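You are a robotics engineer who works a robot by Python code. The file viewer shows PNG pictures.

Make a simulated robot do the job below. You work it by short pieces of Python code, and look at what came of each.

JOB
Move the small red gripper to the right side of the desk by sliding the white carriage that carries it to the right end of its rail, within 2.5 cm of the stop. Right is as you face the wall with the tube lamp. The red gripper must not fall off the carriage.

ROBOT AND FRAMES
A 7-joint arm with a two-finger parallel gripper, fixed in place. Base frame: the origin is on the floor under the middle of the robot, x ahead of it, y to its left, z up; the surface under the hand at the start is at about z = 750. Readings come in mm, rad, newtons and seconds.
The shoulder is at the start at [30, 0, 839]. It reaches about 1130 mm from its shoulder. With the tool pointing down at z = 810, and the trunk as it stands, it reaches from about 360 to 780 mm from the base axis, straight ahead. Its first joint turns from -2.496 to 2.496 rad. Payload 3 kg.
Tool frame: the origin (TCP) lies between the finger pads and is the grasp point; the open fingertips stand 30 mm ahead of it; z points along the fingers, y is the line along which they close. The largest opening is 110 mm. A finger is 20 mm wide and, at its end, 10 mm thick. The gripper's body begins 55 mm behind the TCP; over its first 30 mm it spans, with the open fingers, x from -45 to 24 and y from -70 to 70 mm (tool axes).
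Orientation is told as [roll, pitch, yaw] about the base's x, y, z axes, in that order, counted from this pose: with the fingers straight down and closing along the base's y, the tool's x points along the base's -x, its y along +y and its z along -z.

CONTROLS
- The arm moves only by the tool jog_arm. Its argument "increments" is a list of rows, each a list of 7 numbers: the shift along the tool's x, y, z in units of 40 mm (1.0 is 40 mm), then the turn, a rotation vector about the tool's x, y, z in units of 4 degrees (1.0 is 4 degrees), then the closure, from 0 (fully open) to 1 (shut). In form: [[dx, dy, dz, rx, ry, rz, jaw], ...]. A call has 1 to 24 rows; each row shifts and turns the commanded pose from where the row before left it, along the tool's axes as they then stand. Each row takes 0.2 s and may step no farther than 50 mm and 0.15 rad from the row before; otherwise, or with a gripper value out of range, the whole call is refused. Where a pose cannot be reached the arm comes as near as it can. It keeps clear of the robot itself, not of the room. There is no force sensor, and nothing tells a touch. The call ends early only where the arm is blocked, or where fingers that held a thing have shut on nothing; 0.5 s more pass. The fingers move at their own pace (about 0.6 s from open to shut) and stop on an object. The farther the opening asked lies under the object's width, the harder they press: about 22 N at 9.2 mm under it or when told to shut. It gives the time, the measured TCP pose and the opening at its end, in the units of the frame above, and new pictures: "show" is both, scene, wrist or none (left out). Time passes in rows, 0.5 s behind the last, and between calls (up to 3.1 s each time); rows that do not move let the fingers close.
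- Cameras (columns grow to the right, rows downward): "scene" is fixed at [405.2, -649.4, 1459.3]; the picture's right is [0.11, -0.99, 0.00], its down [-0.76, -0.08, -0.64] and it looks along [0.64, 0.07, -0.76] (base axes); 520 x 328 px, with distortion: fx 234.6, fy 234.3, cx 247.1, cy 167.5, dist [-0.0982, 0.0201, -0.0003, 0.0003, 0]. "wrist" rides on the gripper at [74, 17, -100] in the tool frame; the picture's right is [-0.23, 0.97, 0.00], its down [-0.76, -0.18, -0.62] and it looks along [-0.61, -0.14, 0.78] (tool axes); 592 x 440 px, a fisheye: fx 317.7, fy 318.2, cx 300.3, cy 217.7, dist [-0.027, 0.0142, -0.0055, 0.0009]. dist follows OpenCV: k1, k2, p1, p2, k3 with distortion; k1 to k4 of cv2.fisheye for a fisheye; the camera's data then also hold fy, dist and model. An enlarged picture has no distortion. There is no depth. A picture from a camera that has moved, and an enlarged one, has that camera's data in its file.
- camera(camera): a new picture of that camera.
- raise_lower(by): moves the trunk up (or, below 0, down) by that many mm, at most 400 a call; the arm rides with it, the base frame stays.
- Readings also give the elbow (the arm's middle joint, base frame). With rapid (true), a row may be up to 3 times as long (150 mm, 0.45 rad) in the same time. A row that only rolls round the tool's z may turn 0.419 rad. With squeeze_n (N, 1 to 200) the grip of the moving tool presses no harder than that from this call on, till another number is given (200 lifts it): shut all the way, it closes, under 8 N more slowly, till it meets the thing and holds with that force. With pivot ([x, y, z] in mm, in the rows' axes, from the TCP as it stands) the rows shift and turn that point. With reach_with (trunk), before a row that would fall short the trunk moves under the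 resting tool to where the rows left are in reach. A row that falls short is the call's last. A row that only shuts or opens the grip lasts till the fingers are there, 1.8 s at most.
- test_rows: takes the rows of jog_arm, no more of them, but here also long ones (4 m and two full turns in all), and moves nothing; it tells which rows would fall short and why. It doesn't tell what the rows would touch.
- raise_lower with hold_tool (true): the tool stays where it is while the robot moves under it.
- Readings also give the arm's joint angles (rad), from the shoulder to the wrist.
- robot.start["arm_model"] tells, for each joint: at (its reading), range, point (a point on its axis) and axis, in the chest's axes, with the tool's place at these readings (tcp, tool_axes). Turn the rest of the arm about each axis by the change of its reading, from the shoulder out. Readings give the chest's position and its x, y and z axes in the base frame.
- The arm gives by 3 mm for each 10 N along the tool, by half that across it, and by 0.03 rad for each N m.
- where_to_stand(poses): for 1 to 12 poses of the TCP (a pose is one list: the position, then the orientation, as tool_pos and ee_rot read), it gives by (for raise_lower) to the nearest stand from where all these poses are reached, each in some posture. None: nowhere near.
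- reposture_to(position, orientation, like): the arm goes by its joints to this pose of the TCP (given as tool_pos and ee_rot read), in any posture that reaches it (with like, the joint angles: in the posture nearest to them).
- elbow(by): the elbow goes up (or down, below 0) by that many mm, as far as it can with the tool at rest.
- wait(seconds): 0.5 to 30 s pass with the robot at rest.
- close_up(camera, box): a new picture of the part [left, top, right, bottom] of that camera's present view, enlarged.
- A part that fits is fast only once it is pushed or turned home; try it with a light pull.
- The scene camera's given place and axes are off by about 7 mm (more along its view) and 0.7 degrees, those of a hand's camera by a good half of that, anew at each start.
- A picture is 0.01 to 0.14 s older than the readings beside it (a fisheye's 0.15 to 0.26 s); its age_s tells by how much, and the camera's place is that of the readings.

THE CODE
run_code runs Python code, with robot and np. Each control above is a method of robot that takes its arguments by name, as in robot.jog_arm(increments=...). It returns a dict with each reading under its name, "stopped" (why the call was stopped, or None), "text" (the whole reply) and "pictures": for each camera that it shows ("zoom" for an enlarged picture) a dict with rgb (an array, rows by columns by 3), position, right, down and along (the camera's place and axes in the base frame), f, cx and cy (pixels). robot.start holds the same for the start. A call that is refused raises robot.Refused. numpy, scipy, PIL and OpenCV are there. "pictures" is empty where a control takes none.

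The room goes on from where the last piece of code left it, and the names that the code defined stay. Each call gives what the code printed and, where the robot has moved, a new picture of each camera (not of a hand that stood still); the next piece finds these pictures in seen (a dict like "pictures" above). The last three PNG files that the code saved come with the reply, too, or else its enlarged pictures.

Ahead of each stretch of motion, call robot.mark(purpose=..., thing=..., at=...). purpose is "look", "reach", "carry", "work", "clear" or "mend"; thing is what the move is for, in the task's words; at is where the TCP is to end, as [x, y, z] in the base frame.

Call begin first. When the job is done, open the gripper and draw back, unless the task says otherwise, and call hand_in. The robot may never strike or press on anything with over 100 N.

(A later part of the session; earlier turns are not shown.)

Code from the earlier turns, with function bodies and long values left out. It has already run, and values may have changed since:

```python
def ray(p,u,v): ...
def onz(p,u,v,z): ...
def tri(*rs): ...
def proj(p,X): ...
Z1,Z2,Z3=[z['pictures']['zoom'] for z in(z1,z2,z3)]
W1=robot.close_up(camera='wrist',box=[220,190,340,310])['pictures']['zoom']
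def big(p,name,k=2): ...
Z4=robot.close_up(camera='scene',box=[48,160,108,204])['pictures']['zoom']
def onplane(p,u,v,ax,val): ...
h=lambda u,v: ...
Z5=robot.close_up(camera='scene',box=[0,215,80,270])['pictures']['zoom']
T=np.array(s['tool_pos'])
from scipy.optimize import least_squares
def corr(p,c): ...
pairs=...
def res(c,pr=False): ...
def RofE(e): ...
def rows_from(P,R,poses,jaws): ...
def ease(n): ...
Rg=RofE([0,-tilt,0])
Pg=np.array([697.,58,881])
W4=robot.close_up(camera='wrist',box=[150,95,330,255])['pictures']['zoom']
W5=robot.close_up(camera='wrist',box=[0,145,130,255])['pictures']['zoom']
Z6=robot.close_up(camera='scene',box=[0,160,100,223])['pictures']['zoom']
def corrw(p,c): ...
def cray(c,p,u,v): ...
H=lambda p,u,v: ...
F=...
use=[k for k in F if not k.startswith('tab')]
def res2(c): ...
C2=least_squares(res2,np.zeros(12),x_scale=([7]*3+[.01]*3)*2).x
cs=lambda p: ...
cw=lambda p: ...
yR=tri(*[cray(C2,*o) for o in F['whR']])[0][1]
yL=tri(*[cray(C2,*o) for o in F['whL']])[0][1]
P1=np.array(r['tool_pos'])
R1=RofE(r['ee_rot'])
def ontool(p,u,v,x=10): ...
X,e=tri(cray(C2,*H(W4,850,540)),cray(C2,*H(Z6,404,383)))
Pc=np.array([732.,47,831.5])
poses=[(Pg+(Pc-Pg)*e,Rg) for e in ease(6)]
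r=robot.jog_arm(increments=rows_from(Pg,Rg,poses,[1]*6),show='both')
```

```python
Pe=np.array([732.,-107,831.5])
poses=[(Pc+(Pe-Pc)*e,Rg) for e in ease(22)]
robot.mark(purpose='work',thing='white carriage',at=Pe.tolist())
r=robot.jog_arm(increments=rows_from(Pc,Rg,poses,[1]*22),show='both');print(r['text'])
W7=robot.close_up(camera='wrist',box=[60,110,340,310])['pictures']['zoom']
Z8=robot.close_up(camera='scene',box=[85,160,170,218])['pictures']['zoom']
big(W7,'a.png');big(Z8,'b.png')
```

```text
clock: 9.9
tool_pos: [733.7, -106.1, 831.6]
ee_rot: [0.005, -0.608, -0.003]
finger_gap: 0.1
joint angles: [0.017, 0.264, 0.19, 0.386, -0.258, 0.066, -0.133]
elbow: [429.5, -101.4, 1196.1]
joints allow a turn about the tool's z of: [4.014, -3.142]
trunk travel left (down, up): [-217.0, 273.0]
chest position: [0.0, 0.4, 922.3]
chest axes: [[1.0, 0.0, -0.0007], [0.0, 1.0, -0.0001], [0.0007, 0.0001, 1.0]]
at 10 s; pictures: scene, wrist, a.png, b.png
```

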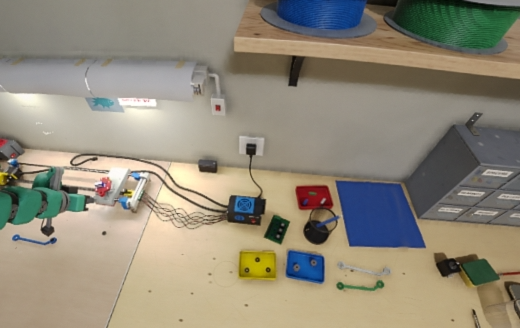

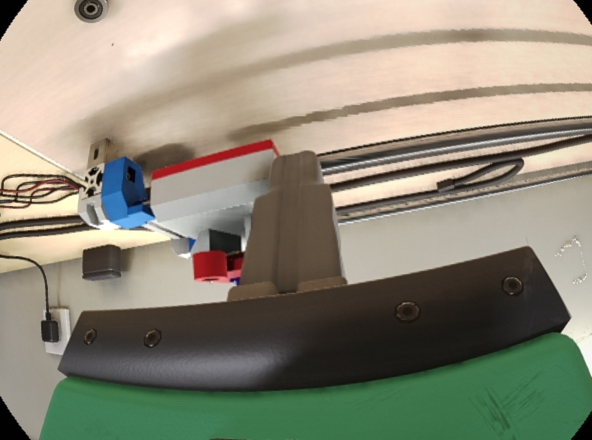

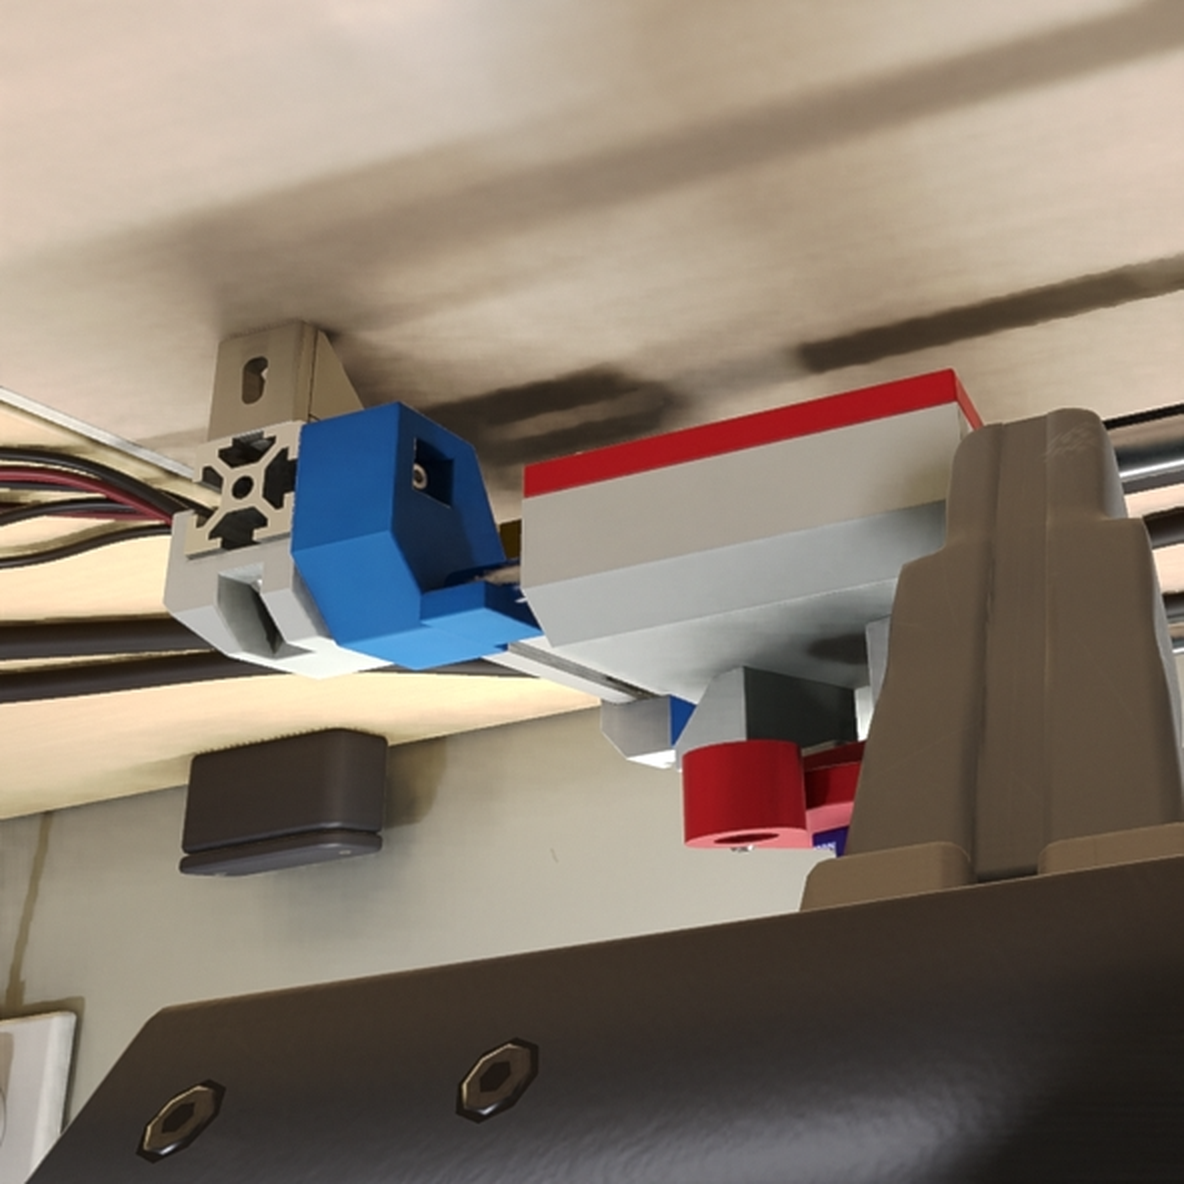

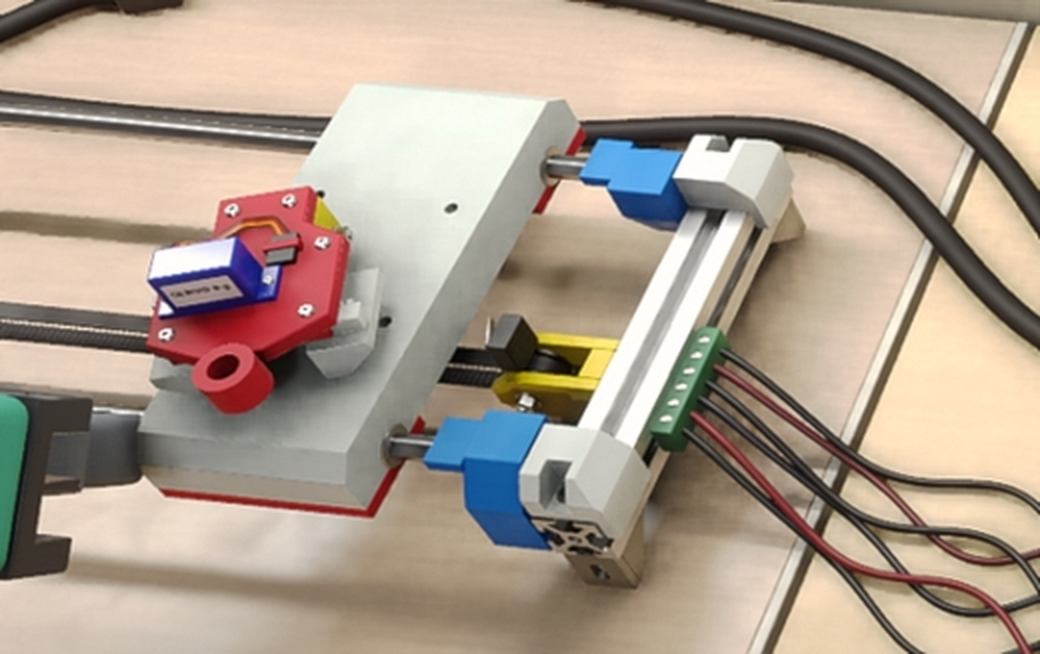

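```python
for n,a,b in [('redR',(525,464),(372,517)),('topR',(551,646),(346,452)),('tab',(485,606),(424,459)),('extr',(242,487),(577,539)),('block',(421,621),(463,464)),('ring',(746,838),(224,366))]:
    print(n,tri(cray(C2,*H(W7,*a)),cray(C2,*H(Z8,*b))))
```

```text
redR (array([ 740. , -180. ,  795.8]), [np.float64(0.06723318618644024), np.float64(0.0672331861863716)])
topR (array([ 746.9, -180.4,  821.6]), [np.float64(0.06739773017438683), np.float64(0.06739773017438544)])
tab (array([ 753.1, -196.3,  810.6]), [np.float64(0.0037238048267558004), np.float64(0.0037238048267747826)])
extr (array([ 746.2, -236.2,  784.2]), [np.float64(0.3687580673180307), np.float64(0.3687580673178897)])
block (array([ 753.3, -208.1,  810.4]), [np.float64(0.4251438160407693), np.float64(0.42514381604071827)])
ring (array([ 753.7, -155. ,  852.4]), [np.float64(0.10474666981448812), np.float64(0.10474666981451776)])
at 10 s; pictures: none, as the robot has not moved
```

```python
Pf=Pe+[0,-6,0]
robot.mark(purpose='work',thing='white carriage',at=Pf.tolist())
r=robot.jog_arm(increments=rows_from(Pe,Rg,[(Pe+(Pf-Pe)*e,Rg) for e in ease(2)],[1]*2));print(r['tool_pos'])
Pb=np.array([660.,-95,925]);Pm=Pf+[-20,22,28]
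E=ease(8)
poses=[((1-e)**2*Pf+2*e*(1-e)*Pm+e*e*Pb,Rg) for e in E]
robot.mark(purpose='clear',thing='white carriage',at=Pb.tolist())
r=robot.jog_arm(increments=rows_from(Pf,Rg,poses,[1]*5+[0]*3),show='both');print(r['text'])
W8=robot.close_up(camera='wrist',box=[110,100,310,260])['pictures']['zoom']
Z9=robot.close_up(camera='scene',box=[85,160,170,218])['pictures']['zoom']
big(W8,'a.png');big(Z9,'b.png')
```

```text
[733.0, -112.0, 833.1]
clock: 12.6
tool_pos: [660.1, -94.0, 926.1]
ee_rot: [-0.004, -0.609, -0.001]
finger_gap: 109.5
joint angles: [0.106, 0.161, 0.12, 0.457, -0.237, 0.077, -0.07]
elbow: [355.3, -89.4, 1285.1]
joints allow a turn about the tool's z of: [4.014, -3.491]
trunk travel left (down, up): [-217.0, 273.0]
chest position: [0.0, 0.3, 922.4]
chest axes: [[1.0, 0.0, -0.0006], [0.0, 1.0, 0.0], [0.0006, 0.0, 1.0]]
at 13 s; pictures: scene, wrist, a.png, b.png
```

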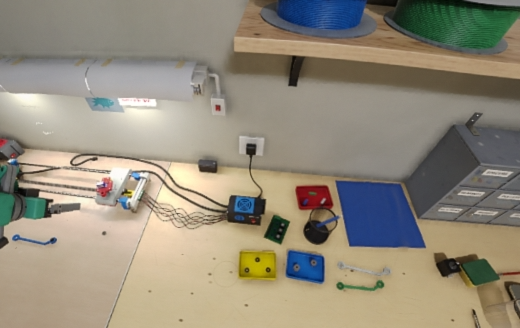

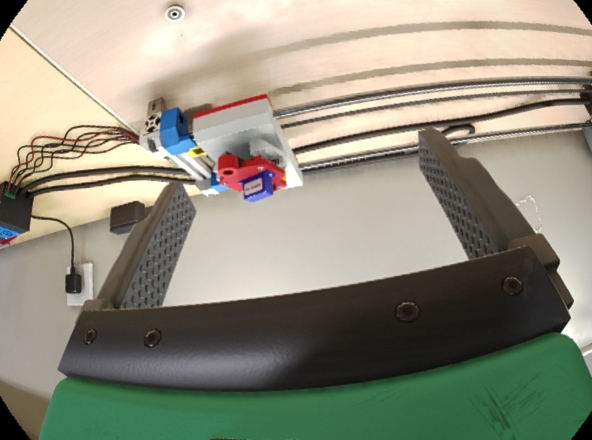

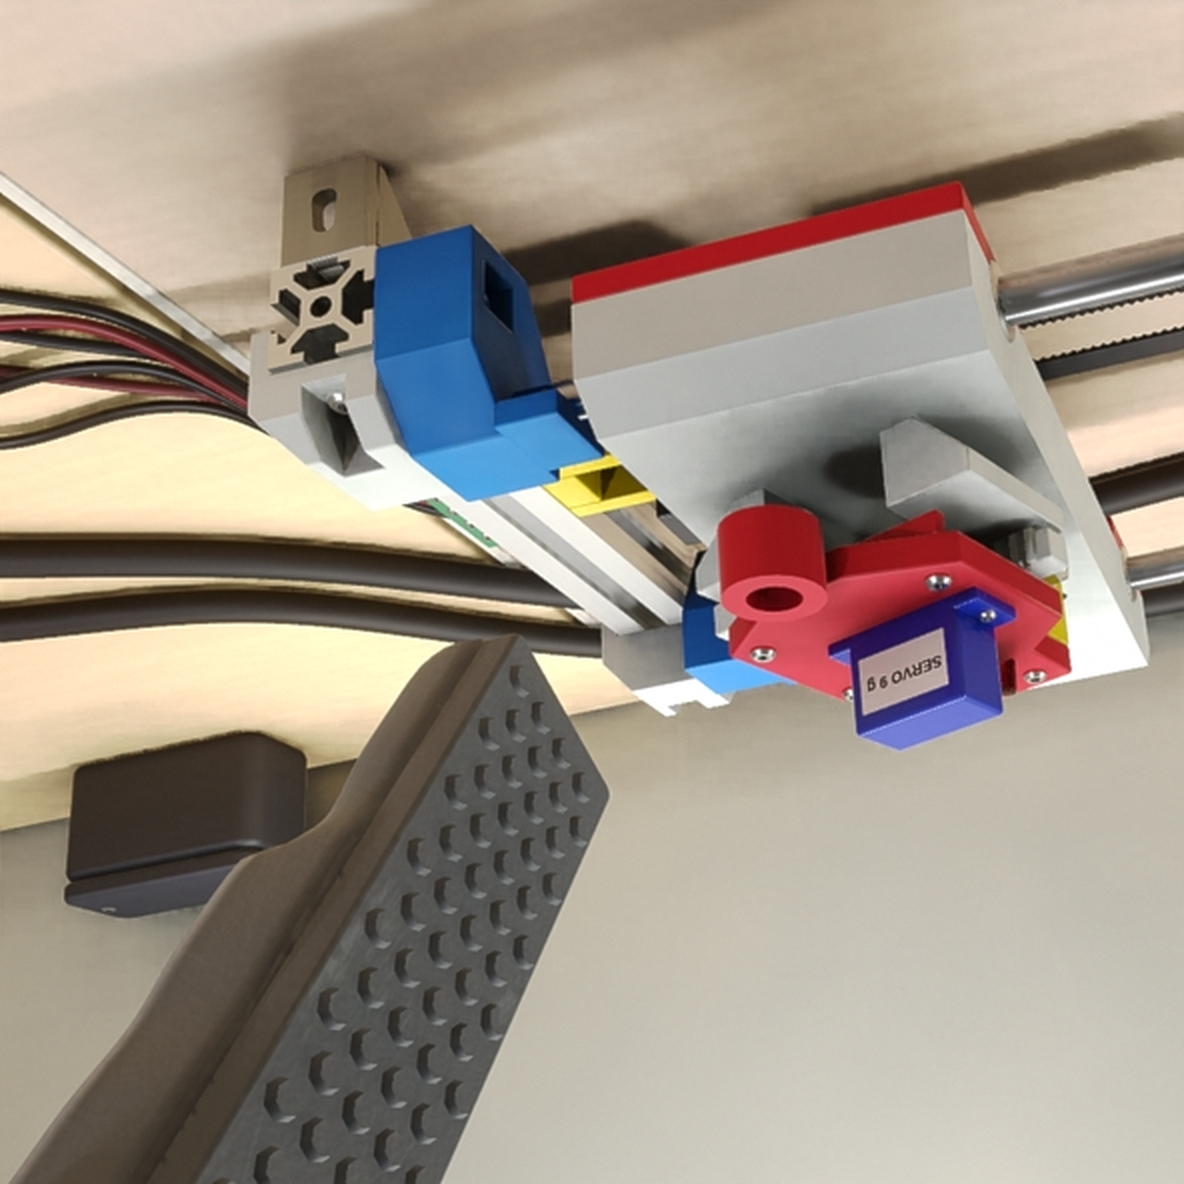

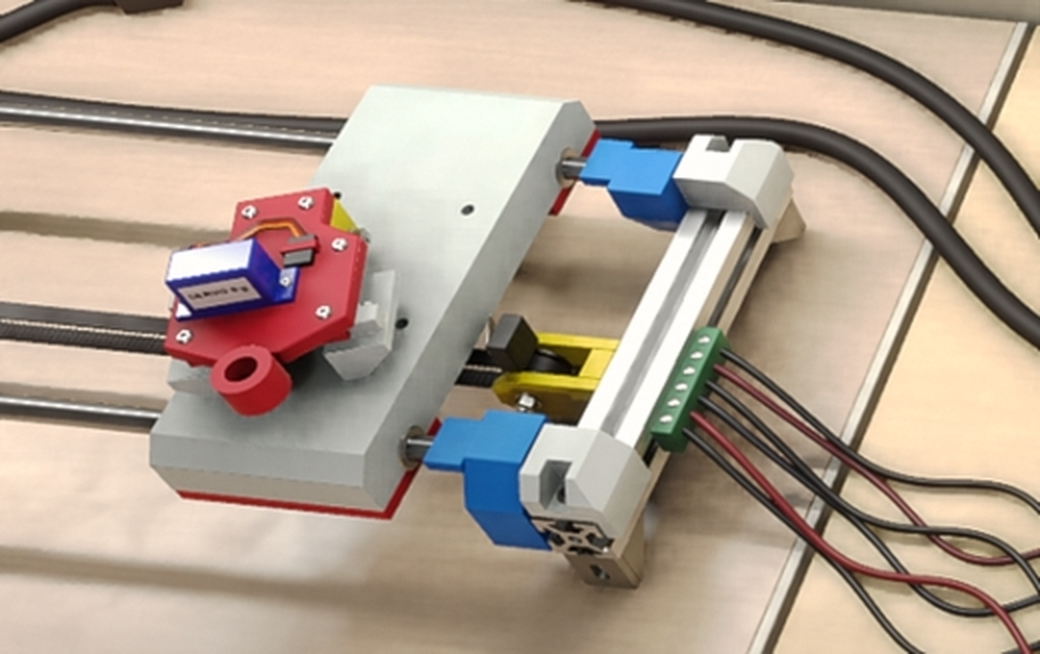

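```python
for n,a,b in [('redR',(572,276),(389,519)),('topR',(606,441),(364,454)),('tab',(558,411),(424,459)),('block',(496,427),(463,464)),('ring',(775,599),(242,369))]:
    print(n,tri(cray(C2,*H(W8,*a)),cray(C2,*H(Z9,*b))))
```

```text
redR (array([ 739.9, -185.6,  796.6]), [np.float64(0.2648524291136817), np.float64(0.26485242911341356)])
topR (array([ 747.8, -185.2,  821.7]), [np.float64(0.991844801412055), np.float64(0.9918448014121086)])
tab (array([ 753.3, -196.2,  810.8]), [np.float64(0.3338286293639404), np.float64(0.333828629363888)])
block (array([ 753.6, -207.9,  810.5]), [np.float64(0.7248576452780733), np.float64(0.7248576452784945)])
ring (array([ 753.5, -160.5,  852.8]), [np.float64(0.5763932181630534), np.float64(0.5763932181631676)])
at 13 s; pictures: none, as the robot has not moved
```

Request:
hand_in()

```text
Handed in.
```

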